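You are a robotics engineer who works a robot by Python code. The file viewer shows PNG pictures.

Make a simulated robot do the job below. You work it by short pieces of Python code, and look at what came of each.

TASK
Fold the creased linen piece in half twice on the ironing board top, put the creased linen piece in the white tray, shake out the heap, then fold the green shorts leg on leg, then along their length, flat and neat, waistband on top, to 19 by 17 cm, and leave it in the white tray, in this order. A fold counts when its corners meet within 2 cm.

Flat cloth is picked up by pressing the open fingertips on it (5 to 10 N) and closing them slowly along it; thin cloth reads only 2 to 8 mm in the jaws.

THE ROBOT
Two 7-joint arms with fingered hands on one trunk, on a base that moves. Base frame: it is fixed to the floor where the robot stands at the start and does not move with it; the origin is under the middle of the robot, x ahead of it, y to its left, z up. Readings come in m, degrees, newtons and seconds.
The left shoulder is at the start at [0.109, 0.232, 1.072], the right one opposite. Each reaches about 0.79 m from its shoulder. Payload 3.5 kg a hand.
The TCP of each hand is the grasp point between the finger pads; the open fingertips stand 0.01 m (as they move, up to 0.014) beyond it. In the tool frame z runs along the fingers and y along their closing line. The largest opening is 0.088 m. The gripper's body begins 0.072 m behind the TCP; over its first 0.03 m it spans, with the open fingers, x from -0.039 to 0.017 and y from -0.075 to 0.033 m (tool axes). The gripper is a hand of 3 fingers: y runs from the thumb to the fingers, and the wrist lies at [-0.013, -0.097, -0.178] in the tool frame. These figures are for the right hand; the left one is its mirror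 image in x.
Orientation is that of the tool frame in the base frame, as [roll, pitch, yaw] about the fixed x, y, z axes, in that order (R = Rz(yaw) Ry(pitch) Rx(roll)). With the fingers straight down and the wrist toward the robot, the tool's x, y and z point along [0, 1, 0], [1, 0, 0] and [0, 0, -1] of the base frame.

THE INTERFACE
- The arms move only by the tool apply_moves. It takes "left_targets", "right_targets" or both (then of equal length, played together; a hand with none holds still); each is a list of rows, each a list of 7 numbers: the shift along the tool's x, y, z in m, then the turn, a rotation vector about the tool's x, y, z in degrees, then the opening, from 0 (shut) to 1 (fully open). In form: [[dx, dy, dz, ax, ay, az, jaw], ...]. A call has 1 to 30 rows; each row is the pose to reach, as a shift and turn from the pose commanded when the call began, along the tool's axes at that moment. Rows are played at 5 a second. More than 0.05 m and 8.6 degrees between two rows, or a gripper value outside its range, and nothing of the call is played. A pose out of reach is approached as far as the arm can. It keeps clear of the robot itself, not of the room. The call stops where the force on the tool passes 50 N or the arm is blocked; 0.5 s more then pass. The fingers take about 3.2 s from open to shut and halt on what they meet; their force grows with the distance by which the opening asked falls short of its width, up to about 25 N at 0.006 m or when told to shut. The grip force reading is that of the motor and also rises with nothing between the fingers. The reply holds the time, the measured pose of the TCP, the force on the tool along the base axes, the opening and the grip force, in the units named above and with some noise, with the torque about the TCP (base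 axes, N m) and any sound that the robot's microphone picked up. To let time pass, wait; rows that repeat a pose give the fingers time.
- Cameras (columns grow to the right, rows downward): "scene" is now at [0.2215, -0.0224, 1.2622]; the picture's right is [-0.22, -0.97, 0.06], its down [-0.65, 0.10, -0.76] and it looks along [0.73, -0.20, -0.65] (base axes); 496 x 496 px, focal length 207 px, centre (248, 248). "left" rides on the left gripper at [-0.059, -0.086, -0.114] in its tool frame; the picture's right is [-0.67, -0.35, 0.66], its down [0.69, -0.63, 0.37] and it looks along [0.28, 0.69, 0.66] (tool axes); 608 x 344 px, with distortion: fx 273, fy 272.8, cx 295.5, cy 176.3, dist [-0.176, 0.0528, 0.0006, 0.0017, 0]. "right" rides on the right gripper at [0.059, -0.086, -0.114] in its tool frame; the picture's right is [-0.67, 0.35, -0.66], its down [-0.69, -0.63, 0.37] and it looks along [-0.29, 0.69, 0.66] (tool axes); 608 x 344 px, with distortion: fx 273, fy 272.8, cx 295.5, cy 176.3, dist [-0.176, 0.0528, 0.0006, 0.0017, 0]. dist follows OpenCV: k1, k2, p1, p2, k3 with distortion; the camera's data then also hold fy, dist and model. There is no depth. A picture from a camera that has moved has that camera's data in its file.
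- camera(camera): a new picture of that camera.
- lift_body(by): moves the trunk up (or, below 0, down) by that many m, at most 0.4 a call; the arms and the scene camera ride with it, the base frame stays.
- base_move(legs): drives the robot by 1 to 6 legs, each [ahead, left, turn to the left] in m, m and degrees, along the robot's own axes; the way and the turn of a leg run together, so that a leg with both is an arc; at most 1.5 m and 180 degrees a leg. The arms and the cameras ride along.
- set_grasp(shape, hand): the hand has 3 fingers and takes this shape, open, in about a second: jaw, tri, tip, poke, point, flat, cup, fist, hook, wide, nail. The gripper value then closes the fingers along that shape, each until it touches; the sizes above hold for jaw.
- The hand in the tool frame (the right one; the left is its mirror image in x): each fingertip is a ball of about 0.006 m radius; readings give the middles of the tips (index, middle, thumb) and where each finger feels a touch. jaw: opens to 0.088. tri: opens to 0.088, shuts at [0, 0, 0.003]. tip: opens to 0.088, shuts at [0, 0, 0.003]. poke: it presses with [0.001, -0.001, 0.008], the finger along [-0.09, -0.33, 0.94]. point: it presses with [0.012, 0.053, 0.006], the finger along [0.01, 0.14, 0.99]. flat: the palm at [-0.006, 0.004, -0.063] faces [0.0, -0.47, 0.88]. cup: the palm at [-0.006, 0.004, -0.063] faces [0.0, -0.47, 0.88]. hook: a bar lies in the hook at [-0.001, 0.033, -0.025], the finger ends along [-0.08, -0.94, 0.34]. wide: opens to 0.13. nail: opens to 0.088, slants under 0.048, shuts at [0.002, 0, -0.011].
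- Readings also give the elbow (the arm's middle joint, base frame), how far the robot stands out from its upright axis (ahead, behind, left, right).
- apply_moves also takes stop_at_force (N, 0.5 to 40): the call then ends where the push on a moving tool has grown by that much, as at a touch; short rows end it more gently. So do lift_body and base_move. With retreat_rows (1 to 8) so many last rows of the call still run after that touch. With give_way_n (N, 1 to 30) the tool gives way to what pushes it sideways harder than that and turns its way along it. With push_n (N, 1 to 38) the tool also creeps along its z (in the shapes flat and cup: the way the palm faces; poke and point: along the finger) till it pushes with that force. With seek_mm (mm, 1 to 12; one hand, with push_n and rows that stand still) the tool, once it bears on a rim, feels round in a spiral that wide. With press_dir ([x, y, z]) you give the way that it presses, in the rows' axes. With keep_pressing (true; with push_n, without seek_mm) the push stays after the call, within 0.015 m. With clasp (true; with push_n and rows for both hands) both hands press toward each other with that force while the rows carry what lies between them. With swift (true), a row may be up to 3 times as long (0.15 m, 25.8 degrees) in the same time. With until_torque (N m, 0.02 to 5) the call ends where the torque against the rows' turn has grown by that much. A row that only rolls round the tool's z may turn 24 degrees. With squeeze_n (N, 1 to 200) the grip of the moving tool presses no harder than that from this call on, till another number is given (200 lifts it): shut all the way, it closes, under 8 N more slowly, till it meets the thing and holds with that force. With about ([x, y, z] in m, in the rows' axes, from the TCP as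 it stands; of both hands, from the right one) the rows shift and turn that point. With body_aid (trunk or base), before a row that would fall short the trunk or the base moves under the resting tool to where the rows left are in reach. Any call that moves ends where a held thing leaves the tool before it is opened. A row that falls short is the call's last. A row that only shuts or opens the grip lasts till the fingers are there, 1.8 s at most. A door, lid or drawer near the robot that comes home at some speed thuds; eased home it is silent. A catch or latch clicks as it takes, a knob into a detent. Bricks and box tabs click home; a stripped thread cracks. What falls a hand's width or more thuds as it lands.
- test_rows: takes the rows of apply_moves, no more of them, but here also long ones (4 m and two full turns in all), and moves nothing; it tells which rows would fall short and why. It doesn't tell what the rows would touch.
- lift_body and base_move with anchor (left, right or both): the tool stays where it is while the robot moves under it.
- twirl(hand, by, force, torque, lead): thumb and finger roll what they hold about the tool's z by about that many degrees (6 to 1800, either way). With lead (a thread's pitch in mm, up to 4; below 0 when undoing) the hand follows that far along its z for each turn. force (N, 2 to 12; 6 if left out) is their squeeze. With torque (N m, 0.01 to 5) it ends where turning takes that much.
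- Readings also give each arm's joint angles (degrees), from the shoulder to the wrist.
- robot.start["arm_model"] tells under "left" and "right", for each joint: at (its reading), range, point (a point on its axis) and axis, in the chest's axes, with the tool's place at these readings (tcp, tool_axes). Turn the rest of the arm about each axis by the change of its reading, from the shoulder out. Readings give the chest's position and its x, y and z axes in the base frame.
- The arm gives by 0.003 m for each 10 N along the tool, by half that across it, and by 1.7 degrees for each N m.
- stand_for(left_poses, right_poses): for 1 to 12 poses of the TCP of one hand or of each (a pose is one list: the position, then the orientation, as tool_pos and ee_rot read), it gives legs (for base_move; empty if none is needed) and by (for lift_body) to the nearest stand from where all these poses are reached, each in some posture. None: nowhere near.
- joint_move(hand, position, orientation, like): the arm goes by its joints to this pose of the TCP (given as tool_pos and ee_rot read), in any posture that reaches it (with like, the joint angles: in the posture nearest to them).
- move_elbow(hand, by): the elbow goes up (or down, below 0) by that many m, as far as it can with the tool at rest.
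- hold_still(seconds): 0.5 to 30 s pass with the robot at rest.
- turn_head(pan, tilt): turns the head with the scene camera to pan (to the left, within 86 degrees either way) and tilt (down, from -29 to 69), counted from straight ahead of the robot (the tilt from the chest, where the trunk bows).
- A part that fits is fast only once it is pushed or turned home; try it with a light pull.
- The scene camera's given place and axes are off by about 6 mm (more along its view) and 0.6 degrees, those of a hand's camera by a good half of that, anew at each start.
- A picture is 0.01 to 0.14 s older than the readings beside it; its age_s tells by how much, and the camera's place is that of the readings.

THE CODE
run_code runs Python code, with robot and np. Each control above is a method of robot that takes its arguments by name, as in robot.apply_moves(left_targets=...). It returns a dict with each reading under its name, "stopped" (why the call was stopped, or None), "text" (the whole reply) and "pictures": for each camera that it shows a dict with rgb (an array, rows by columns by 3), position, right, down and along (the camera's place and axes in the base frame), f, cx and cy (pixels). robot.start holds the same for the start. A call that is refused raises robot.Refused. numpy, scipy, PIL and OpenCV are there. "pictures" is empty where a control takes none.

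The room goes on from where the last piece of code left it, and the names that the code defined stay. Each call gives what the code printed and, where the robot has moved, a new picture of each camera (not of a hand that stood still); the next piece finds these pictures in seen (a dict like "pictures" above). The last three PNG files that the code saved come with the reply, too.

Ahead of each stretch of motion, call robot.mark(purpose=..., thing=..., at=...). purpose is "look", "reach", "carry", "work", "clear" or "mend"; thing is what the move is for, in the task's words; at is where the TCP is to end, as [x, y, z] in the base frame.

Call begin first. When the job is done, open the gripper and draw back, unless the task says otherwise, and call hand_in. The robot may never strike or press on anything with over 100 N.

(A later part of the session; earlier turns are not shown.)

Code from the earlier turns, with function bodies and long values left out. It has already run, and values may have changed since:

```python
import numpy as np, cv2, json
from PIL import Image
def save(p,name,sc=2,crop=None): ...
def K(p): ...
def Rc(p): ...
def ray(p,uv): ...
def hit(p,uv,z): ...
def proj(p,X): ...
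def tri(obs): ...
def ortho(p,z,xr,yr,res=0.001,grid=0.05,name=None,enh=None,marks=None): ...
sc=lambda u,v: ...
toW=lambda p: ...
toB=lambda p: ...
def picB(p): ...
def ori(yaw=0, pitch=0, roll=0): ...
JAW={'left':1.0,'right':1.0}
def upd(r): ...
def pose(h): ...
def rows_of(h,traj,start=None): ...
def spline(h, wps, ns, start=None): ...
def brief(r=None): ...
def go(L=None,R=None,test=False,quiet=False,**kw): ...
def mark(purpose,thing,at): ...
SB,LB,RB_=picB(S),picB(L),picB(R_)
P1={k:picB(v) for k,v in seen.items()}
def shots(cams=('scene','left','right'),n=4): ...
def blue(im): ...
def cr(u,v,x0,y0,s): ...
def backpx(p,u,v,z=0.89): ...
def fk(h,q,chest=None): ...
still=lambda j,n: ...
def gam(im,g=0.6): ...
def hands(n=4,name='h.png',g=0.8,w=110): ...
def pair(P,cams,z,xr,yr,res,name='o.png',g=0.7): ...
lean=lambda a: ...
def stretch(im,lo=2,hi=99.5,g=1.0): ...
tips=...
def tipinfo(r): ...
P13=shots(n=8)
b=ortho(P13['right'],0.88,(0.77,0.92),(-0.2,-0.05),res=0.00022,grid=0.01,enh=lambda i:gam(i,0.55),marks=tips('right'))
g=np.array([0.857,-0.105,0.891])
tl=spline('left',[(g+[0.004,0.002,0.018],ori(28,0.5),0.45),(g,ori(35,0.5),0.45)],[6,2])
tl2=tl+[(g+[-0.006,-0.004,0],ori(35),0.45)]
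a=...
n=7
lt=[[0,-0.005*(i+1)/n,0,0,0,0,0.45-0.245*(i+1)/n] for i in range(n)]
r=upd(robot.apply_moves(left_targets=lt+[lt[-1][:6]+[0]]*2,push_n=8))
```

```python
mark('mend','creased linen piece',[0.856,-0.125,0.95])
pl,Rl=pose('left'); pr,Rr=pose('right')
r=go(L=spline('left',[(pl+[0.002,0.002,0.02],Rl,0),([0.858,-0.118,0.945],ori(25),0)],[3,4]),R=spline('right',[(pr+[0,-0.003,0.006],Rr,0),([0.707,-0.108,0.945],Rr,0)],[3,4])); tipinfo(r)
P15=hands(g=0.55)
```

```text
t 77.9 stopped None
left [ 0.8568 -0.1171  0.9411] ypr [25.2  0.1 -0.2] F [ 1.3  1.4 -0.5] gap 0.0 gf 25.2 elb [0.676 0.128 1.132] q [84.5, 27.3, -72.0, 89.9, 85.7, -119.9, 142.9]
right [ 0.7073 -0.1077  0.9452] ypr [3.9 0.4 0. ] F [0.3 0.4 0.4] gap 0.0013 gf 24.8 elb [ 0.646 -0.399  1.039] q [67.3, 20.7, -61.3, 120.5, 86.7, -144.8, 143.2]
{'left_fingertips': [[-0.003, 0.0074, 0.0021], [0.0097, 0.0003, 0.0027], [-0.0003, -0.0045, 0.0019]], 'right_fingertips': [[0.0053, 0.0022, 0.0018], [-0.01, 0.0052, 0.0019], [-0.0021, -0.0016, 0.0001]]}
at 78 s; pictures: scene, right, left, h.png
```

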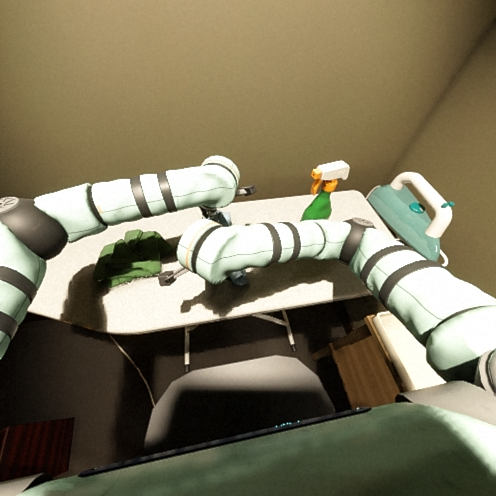

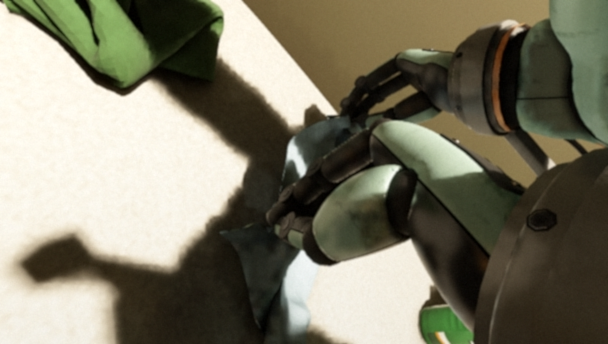

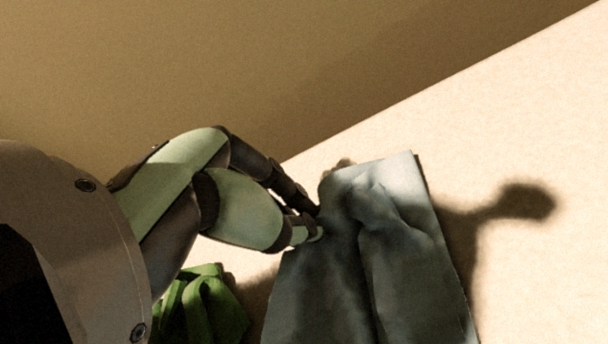

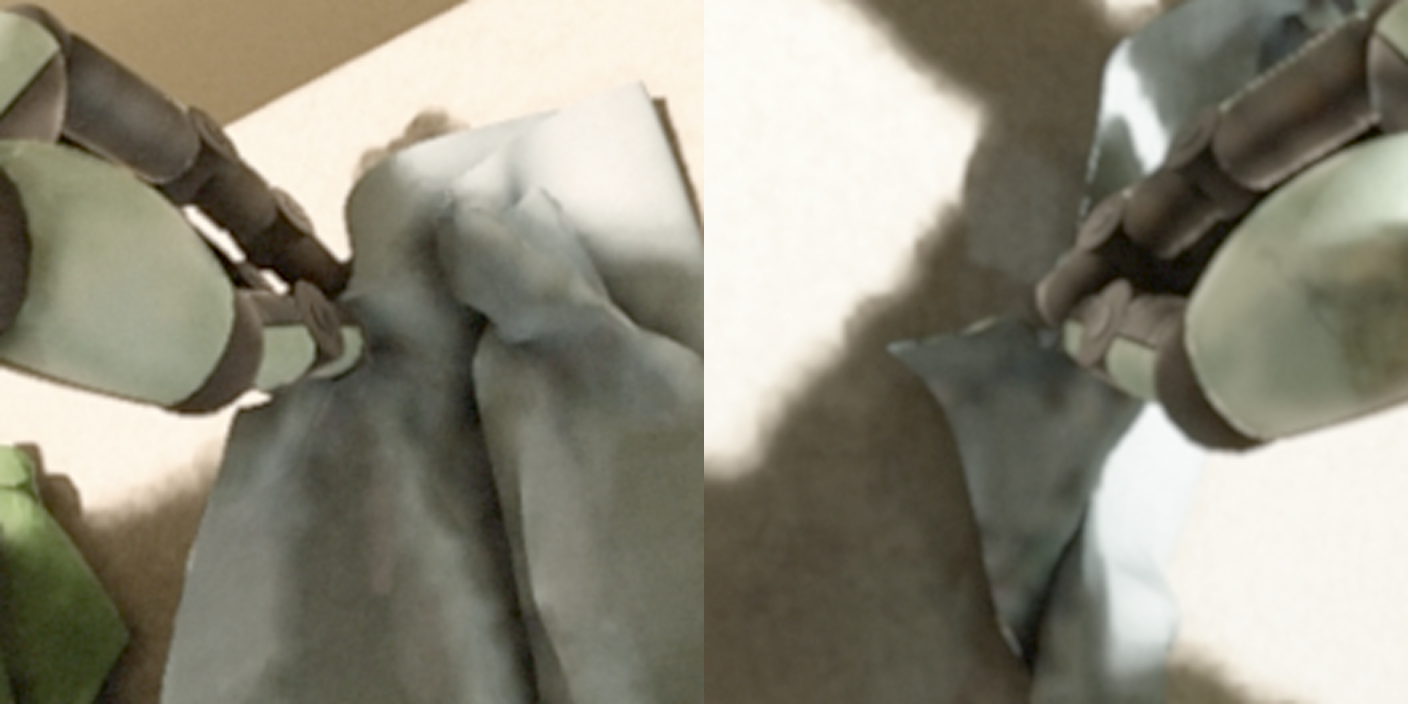

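```python
mark('mend','creased linen piece',[0.706,-0.11,1.145])
tl=spline('left',[([0.858,-0.135,1.01],ori(18),0),([0.858,-0.11,1.12],ori(12),0)],[5,7])
tr=spline('right',[([0.707,-0.128,1.025],ori(15),0),([0.707,-0.108,1.145],ori(25),0)],[5,7])
r=go(L=tl,R=tr,test=True)
if 'every row' in r['text']:
    r=go(L=tl,R=tr); tipinfo(r)
    P16=shots(n=4)
    save(gam(P16['scene']['rgb'],0.7),'s.png',5,(120,100,340,330))
```

```text
every row is in reach
left fingertips at the last pose, as now bent (base frame): [[0.869, 0.093, 1.118], [0.856, 0.103, 1.117], [0.857, 0.092, 1.118]]
right fingertips at the last pose, as now bent (base frame): [[0.71, 0.065, 1.143], [0.723, 0.056, 1.143], [0.712, 0.058, 1.145]]
t 80.8 stopped None
left [ 0.8588 -0.1096  1.1204] ypr [11.6 -0.3  0. ] F [ 0.2  1.5 -0.2] gap 0.0 gf 24.8 elb [0.672 0.148 1.231] q [99.3, 36.1, -60.7, 91.6, 104.4, -125.1, 125.5]
right [ 0.7054 -0.1074  1.1449] ypr [25.2 -0.  -0.2] F [-0.3 -0.7 -0.1] gap 0.0013 gf 25.0 elb [ 0.679 -0.407  1.19 ] q [91.8, 29.6, -42.3, 118.3, 117.7, -138.7, 122.1]
{'left_fingertips': [[-0.003, 0.0074, 0.0021], [0.0097, 0.0003, 0.0027], [-0.0003, -0.0045, 0.0019]], 'right_fingertips': [[0.0053, 0.0022, 0.0018], [-0.01, 0.0052, 0.0019], [-0.0013, 0.0004, -0.0001]]}
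at 84 s; pictures: scene, right, left, s.png
```

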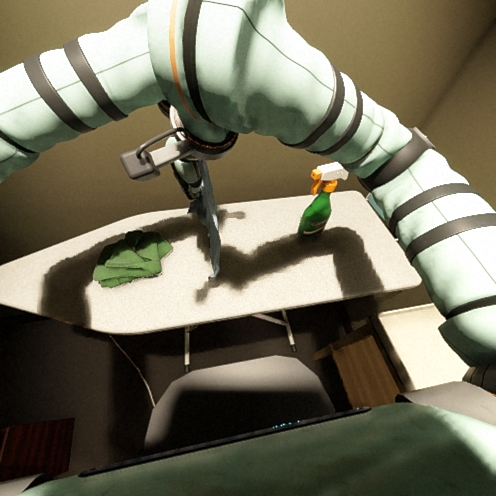

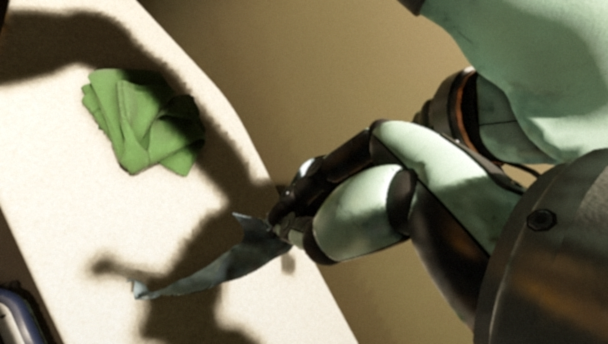

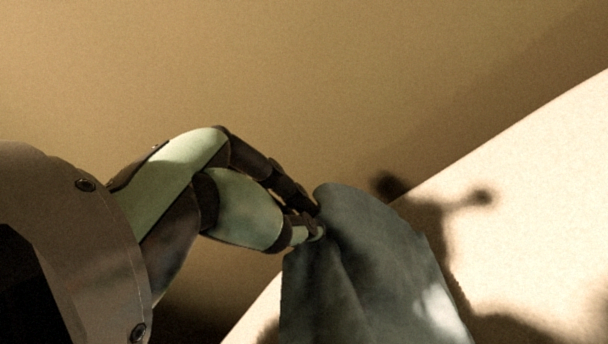

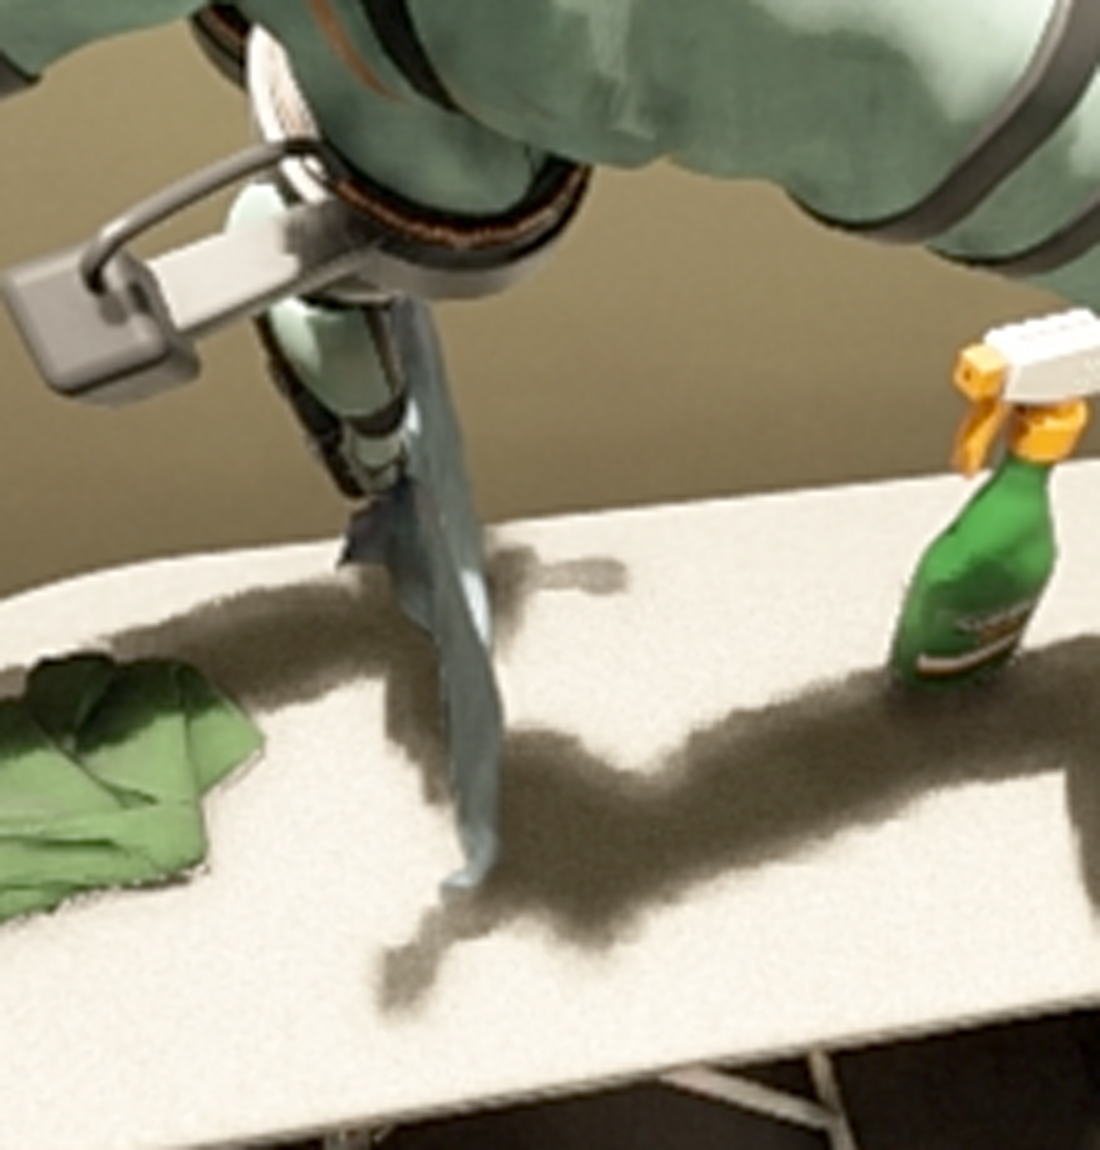

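```python
P16=shots(n=8)
save(gam(P16['right']['rgb'],0.7),'b.png',6,(110,180,320,330))
save(gam(P16['left']['rgb'],0.7),'a.png',5,(260,160,520,344))
save(gam(P16['scene']['rgb'],0.7),'c.png',10,(170,150,250,295))
print(tri([(P16['scene'],cr(470,878,120,100,5)),(P16['right'],(140,296))]))
print(tri([(P16['scene'],cr(340,563,120,100,5)),(P16['right'],(233,213))]))
for u in (0.66,0.78,0.89): print(u,[proj(P16[c],[u,-0.115,0.91]).round() for c in ('scene','left','right')])
```

```text
(array([ 0.6622, -0.1203,  0.9592]), [array([-1.5,  1. ]), array([3.2, 2.3])])
(array([ 0.7109, -0.0937,  1.1021]), [array([-3.3,  2.3]), array([8.3, 5.4])])
0.66 [array([[212., 287.]]), array([[-10000., -10000.]]), array([[129., 296.]])]
0.78 [array([[209., 246.]]), array([[461., 339.]]), array([[213., 248.]])]
0.89 [array([[207., 216.]]), array([[415., 242.]]), array([[267., 218.]])]
at 84 s; pictures: b.png, a.png, c.png
```

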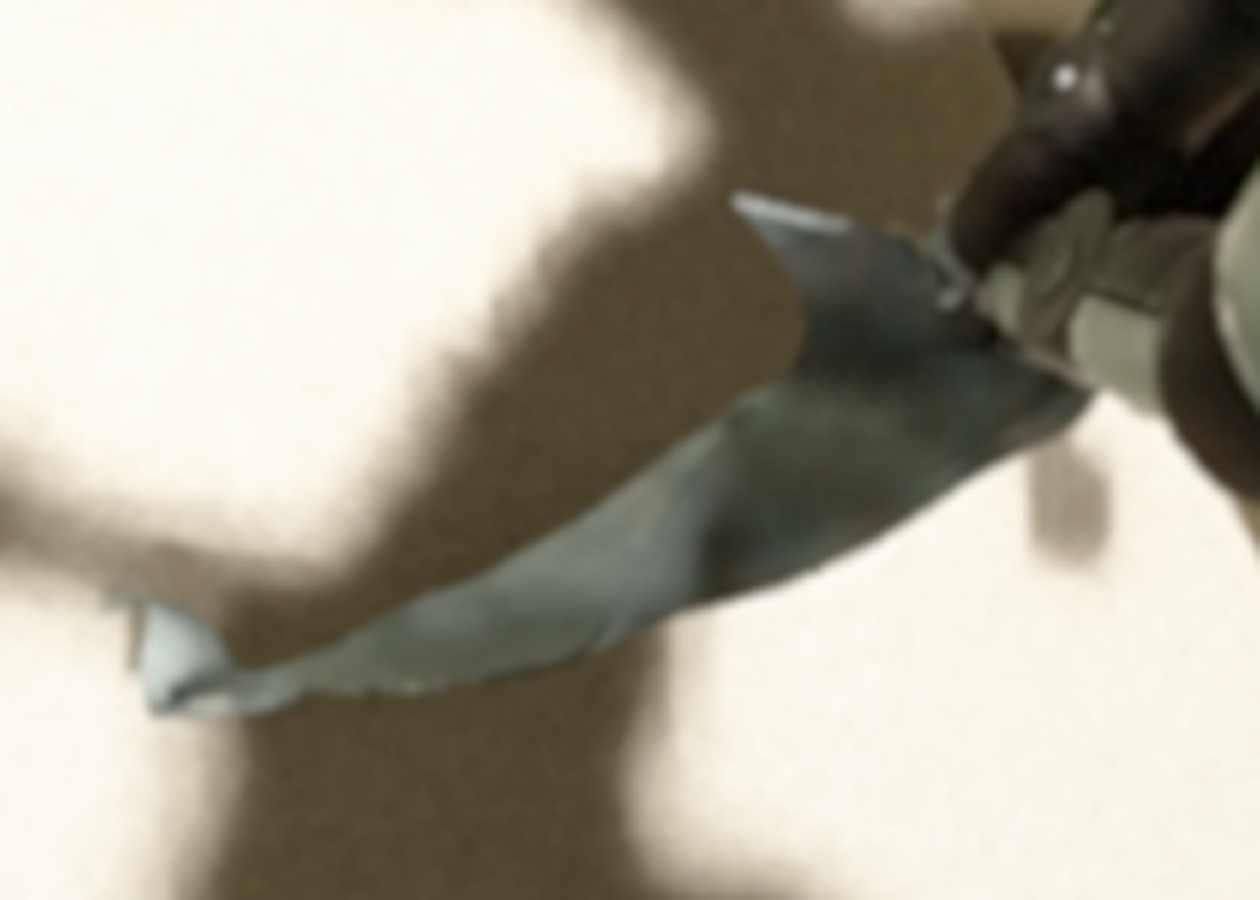

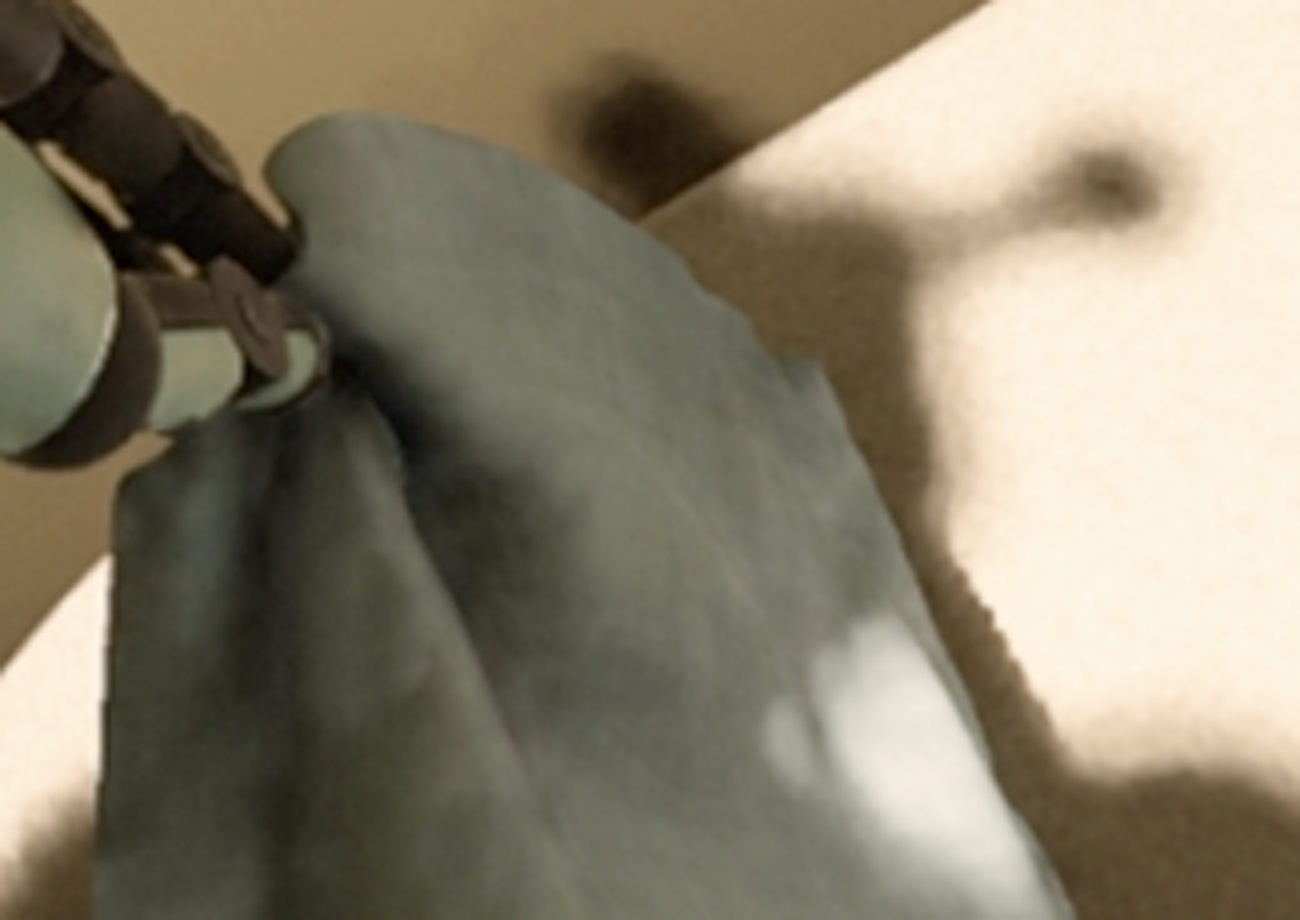

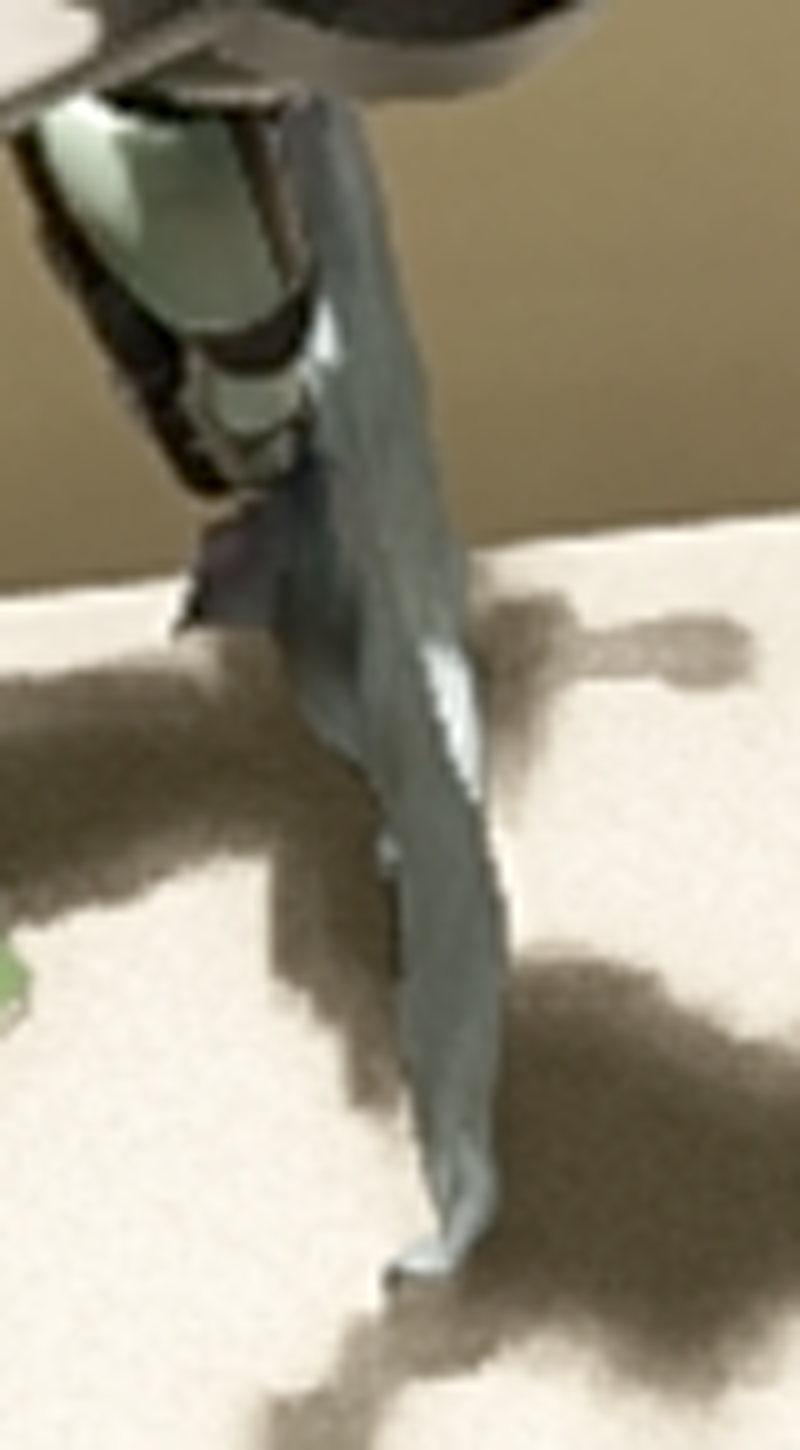

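```python
print('nozzle',tri([(SB,sc(826,102)),(P1['right'],cr(428,112,240,0,4)),(P16['scene'],cr(970,372,120,100,5))]))
mark('work','creased linen piece',[0.703,-0.175,1.005])
tl=spline('left',[([0.858,-0.04,1.112],ori(12),0),([0.858,-0.075,1.075],ori(10),0),([0.858,-0.125,1.035],ori(5),0),([0.858,-0.175,0.982],ori(0),0)],[5,4,4,4])
tr=spline('right',[([0.704,-0.038,1.137],ori(27),0),([0.704,-0.073,1.10],ori(27),0),([0.704,-0.123,1.06],ori(25),0),([0.704,-0.173,1.007],ori(22),0)],[5,4,4,4])
r=go(L=tl,R=tr,test=True)
if 'every row' in r['text']:
    r=go(L=tl,R=tr); tipinfo(r)
    P17=shots(n=4)
    ims=[ortho(P17[c],0.881,(0.62,0.94),(-0.24,-0.0),res=0.0005,grid=0.02,enh=lambda i:gam(i,0.6)) for c in('scene','left','right')]
    Image.fromarray(np.hstack(ims)).save('o.png')
```

```text
nozzle (array([ 0.7855, -0.3531,  1.099 ]), [array([-1.6, -0.6]), array([3.2, 1.7]), array([-1.3,  2.1])])
every row is in reach
left fingertips at the last pose, as now bent (base frame): [[0.883, 0.028, 0.98], [0.873, 0.04, 0.979], [0.872, 0.03, 0.98]]
right fingertips at the last pose, as now bent (base frame): [[0.724, 0.002, 1.005], [0.736, -0.008, 1.005], [0.727, -0.005, 1.007]]
t 88.2 stopped None
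left [ 0.8587 -0.1755  0.9815] ypr [0.1 0.4 0.2] F [ 0.5 -0.1 -0.6] gap 0.0 gf 25.1 elb [0.676 0.111 1.131] q [84.5, 23.9, -63.9, 88.8, 77.8, -108.6, 112.1]
right [ 0.7046 -0.1737  1.0067] ypr [21.9 -0.1  0.2] F [1.  0.3 1.4] gap 0.0004 gf 24.9 elb [ 0.633 -0.472  1.048] q [62.4, 33.5, -43.6, 133.2, 94.3, -136.5, 114.2]
{'left_fingertips': [[-0.003, 0.0068, 0.0023], [0.0097, 0.0003, 0.0027], [-0.0003, -0.0045, 0.0019]], 'right_fingertips': [[0.0039, -0.0017, 0.0], [-0.0092, 0.0073, 0.0022], [-0.0013, 0.0004, -0.0001]]}
at 88 s; pictures: scene, right, left, o.png
```

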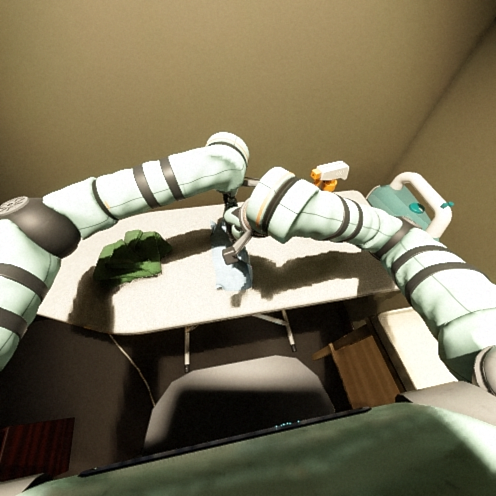

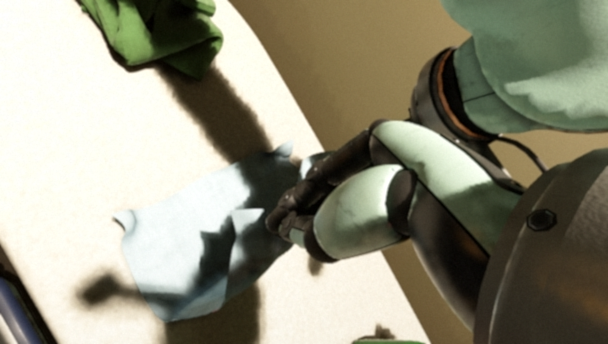

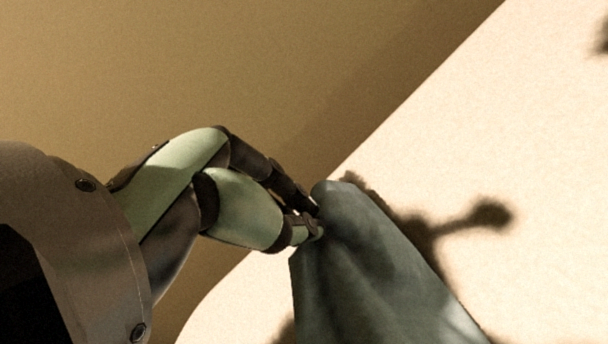

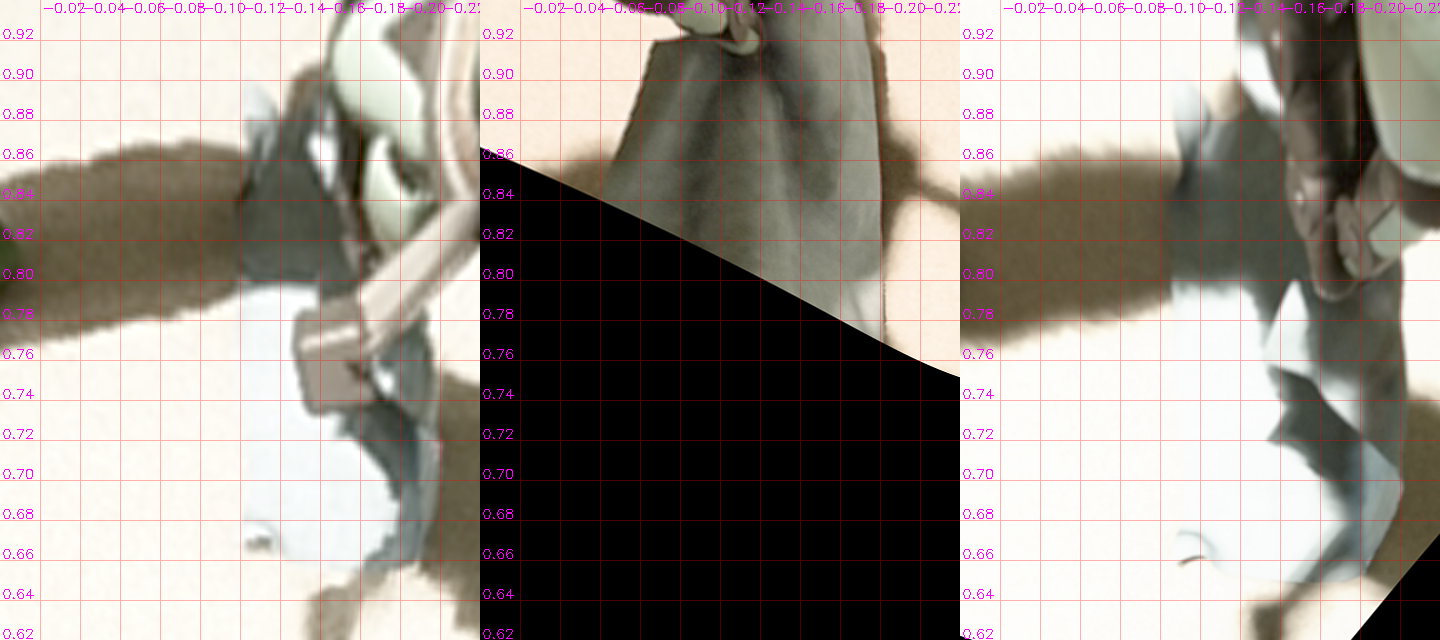

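```python
mark('work','creased linen piece',[0.698,-0.097,0.905])
tl=spline('left',[([0.856,-0.19,0.96],ori(2),0),([0.852,-0.16,0.942],ori(15),0),([0.848,-0.126,0.905],ori(30),0)],[3,4,5])
tr=spline('right',[([0.702,-0.187,0.985],ori(20),0),([0.70,-0.145,0.96],ori(14),0),([0.698,-0.098,0.905],ori(8),0)],[3,4,5])
r=go(L=tl,R=tr,test=True)
if 'every row' in r['text']:
    r=go(L=tl,R=tr); tipinfo(r)
    P18=shots(n=6)
    ims=[ortho(P18[c],0.882,(0.62,0.94),(-0.24,-0.04),res=0.0004,grid=0.02,enh=lambda i:gam(i,0.6)) for c in('left','right')]
    Image.fromarray(np.hstack(ims)).save('o.png')
    hands(g=0.6);
```

```text
every row is in reach
left fingertips at the last pose, as now bent (base frame): [[0.861, 0.079, 0.903], [0.847, 0.083, 0.902], [0.851, 0.073, 0.903]]
right fingertips at the last pose, as now bent (base frame): [[0.699, 0.072, 0.905], [0.712, 0.062, 0.903], [0.704, 0.067, 0.905]]
t 91.2 stopped None
left [ 0.8478 -0.1255  0.9051] ypr [29.9 -0.4  0. ] F [-1.3  0.2  0.1] gap 0.0 gf 25.0 elb [0.669 0.112 1.098] q [79.4, 22.4, -70.6, 86.5, 82.9, -124.4, 148.7]
right [ 0.6989 -0.0964  0.905 ] ypr [ 8.   0.3 -0. ] F [ 0.2 -0.   1.1] gap 0.0001 gf 24.8 elb [ 0.617 -0.394  0.991] q [57.8, 16.9, -61.4, 118.5, 71.1, -137.8, 129.0]
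{'left_fingertips': [[-0.0036, 0.0067, 0.0023], [0.0099, -0.0008, 0.0029], [0.0, -0.0026, 0.0019]], 'right_fingertips': [[0.0049, -0.0024, 0.0005], [-0.0079, 0.0066, 0.0032], [-0.001, 0.001, -0.0002]]}
at 91 s; pictures: scene, right, left, o.png, h.png
```

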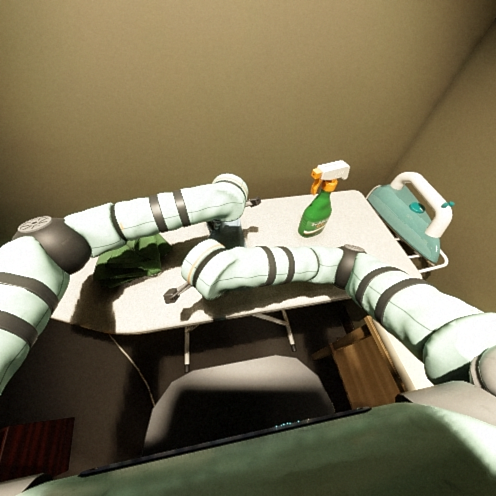

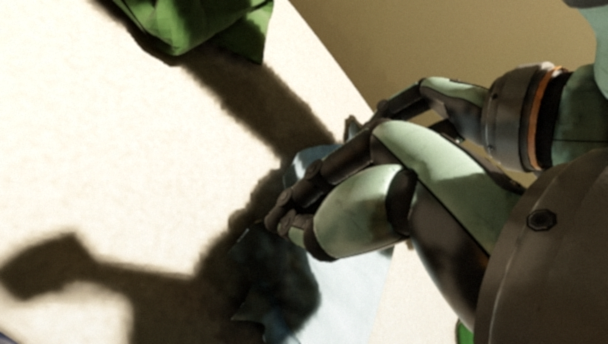

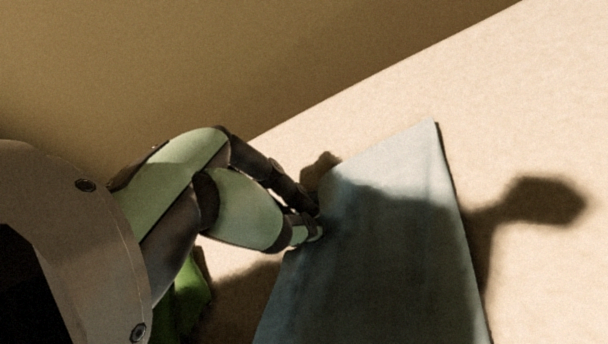

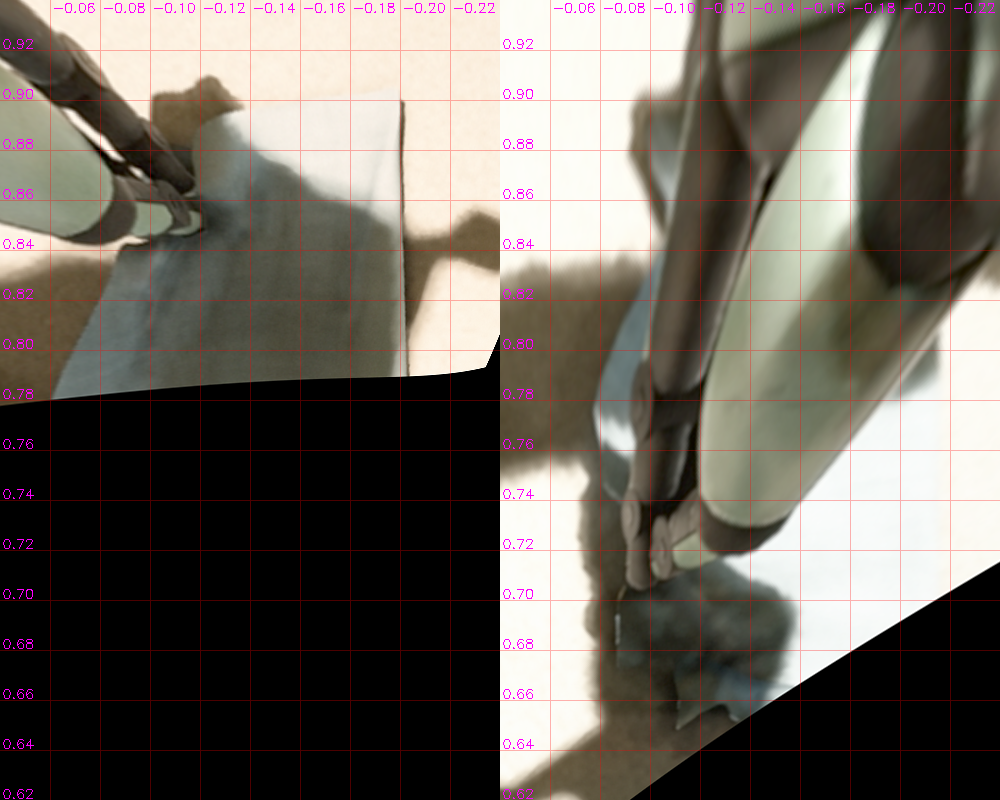

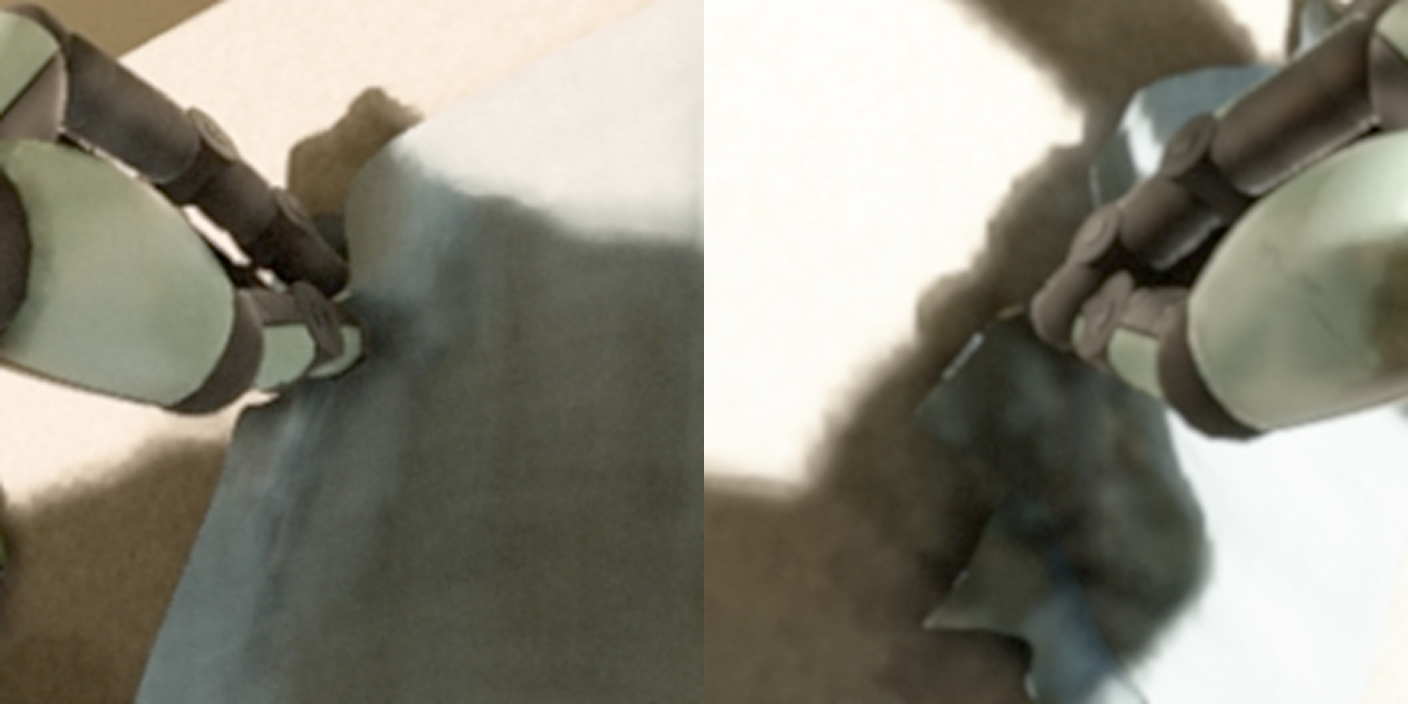

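```python
P18=shots(n=12)
save(gam(P18['right']['rgb'],0.5),'b.png',5,(200,95,400,344))
save(gam(P18['left']['rgb'],0.5),'a.png',7,(270,110,450,270))
for z in(0.882,0.89,0.9):
    print(z,'near low',hit(P18['right'],(162+(925-704)/3.2,124+627/3.2),z).round(3),'near top',hit(P18['right'],(162+(917-704)/3.2,124+413/3.2),z).round(3),'far low',hit(P18['right'],(351,116),z).round(3))
```

```text
0.882 near low [ 0.648 -0.111  0.882] near top [ 0.674 -0.087  0.882] far low [ 0.897 -0.094  0.882]
0.89 near low [ 0.646 -0.108  0.89 ] near top [ 0.67  -0.085  0.89 ] far low [ 0.879 -0.092  0.89 ]
0.9 near low [ 0.643 -0.103  0.9  ] near top [ 0.665 -0.083  0.9  ] far low [ 0.858 -0.089  0.9  ]
at 91 s; pictures: b.png, a.png
```

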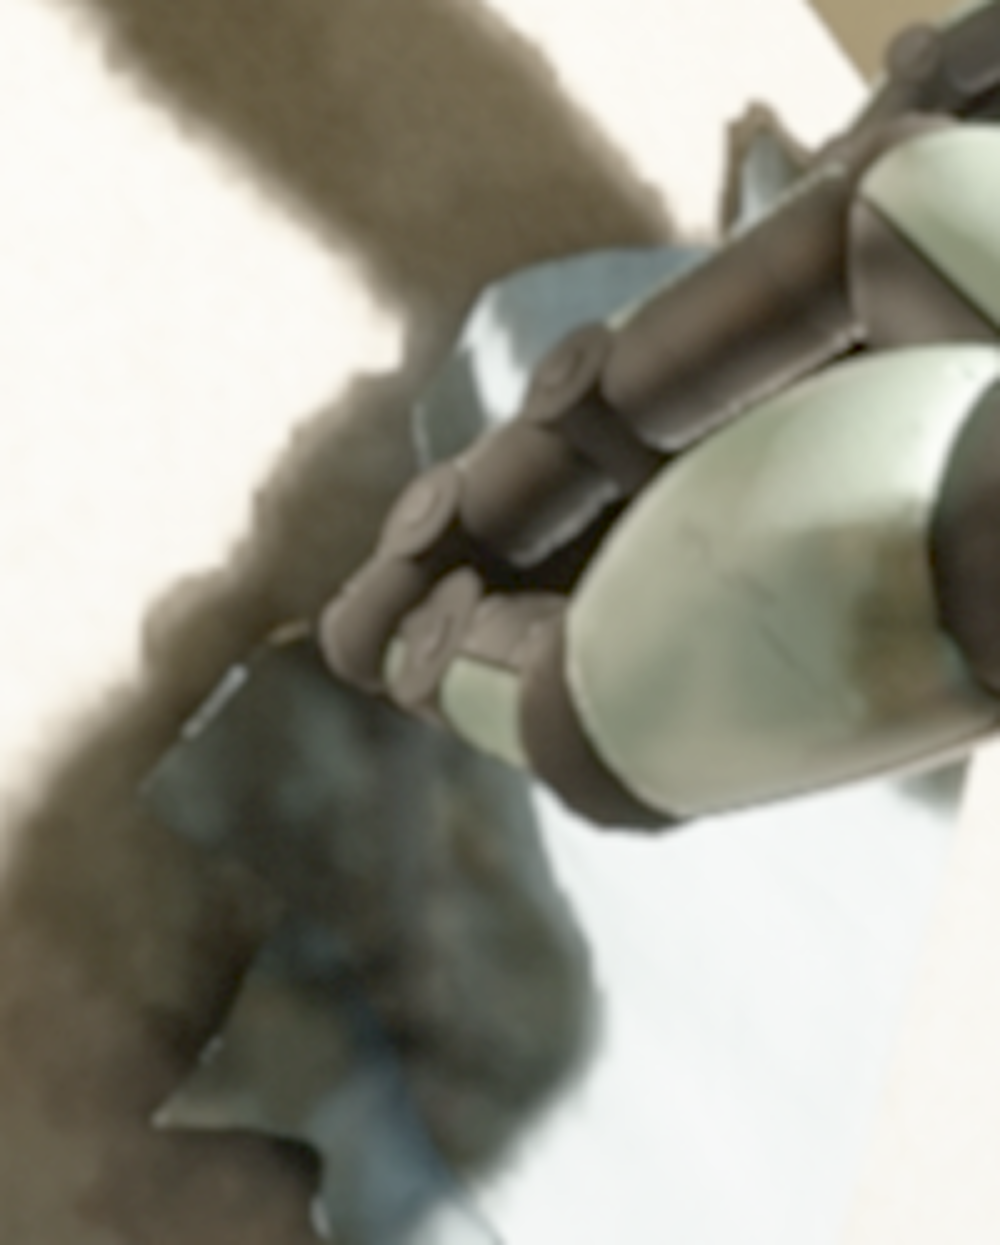

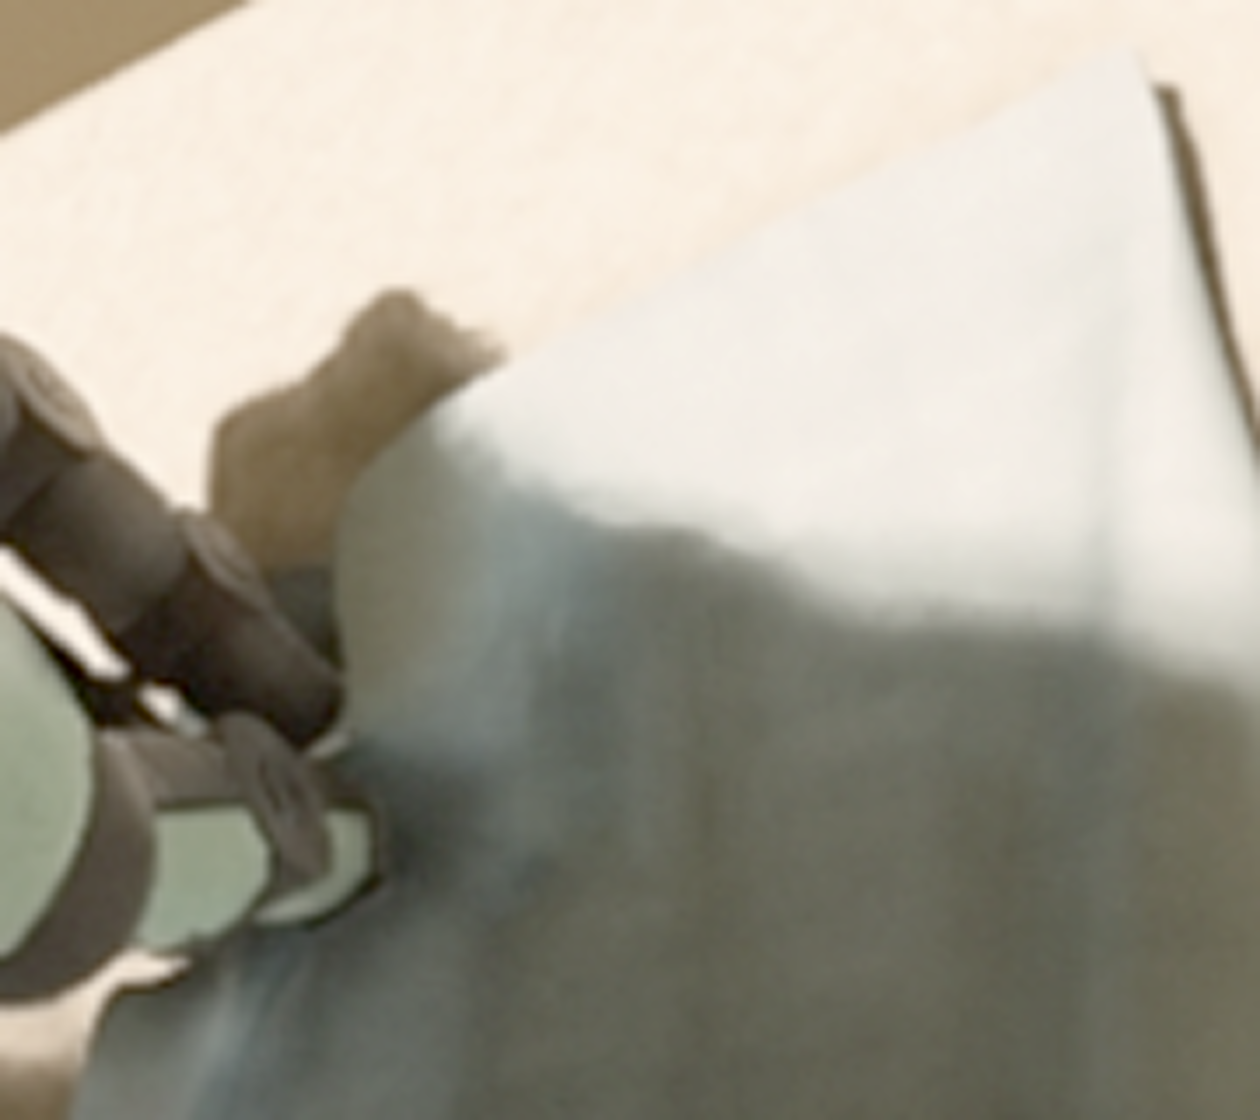

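```python
mark('work','creased linen piece',[0.692,-0.118,0.895])
tl=spline('left',[([0.846,-0.15,0.922],ori(30),0),([0.844,-0.129,0.896],ori(33),0)],[4,4])
tr=spline('right',[([0.695,-0.17,0.94],ori(8),0),([0.692,-0.118,0.896],ori(4),0)],[4,4])
r=go(L=tl,R=tr); tipinfo(r)
P19=shots(n=8)
ims=[ortho(P19[c],0.884,(0.62,0.94),(-0.26,-0.06),res=0.0004,grid=0.02,enh=lambda i:gam(i,0.55)) for c in('scene','left','right')]
Image.fromarray(np.hstack(ims)).save('o.png')
hands(g=0.55);
```

```text
t 93.5 stopped None
left [ 0.8436 -0.1291  0.8963] ypr [32.9 -0.   0.1] F [-0.4  1.3  0.4] gap 0.0 gf 25.2 elb [0.668 0.103 1.095] q [79.4, 20.7, -71.9, 85.1, 84.0, -126.3, 153.3]
right [ 0.6913 -0.1185  0.8963] ypr [ 3.9 -0.2 -0.1] F [ 0.2 -0.7  0.6] gap 0.0001 gf 25.1 elb [ 0.611 -0.409  0.986] q [56.0, 19.4, -62.4, 121.6, 73.9, -142.6, 136.3]
{'left_fingertips': [[-0.0036, 0.0067, 0.0023], [0.0099, -0.0008, 0.0029], [0.0, -0.0026, 0.0019]], 'right_fingertips': [[0.0049, -0.0024, 0.0005], [-0.0079, 0.0066, 0.0032], [-0.001, 0.001, -0.0002]]}
at 94 s; pictures: scene, right, left, o.png, h.png
```

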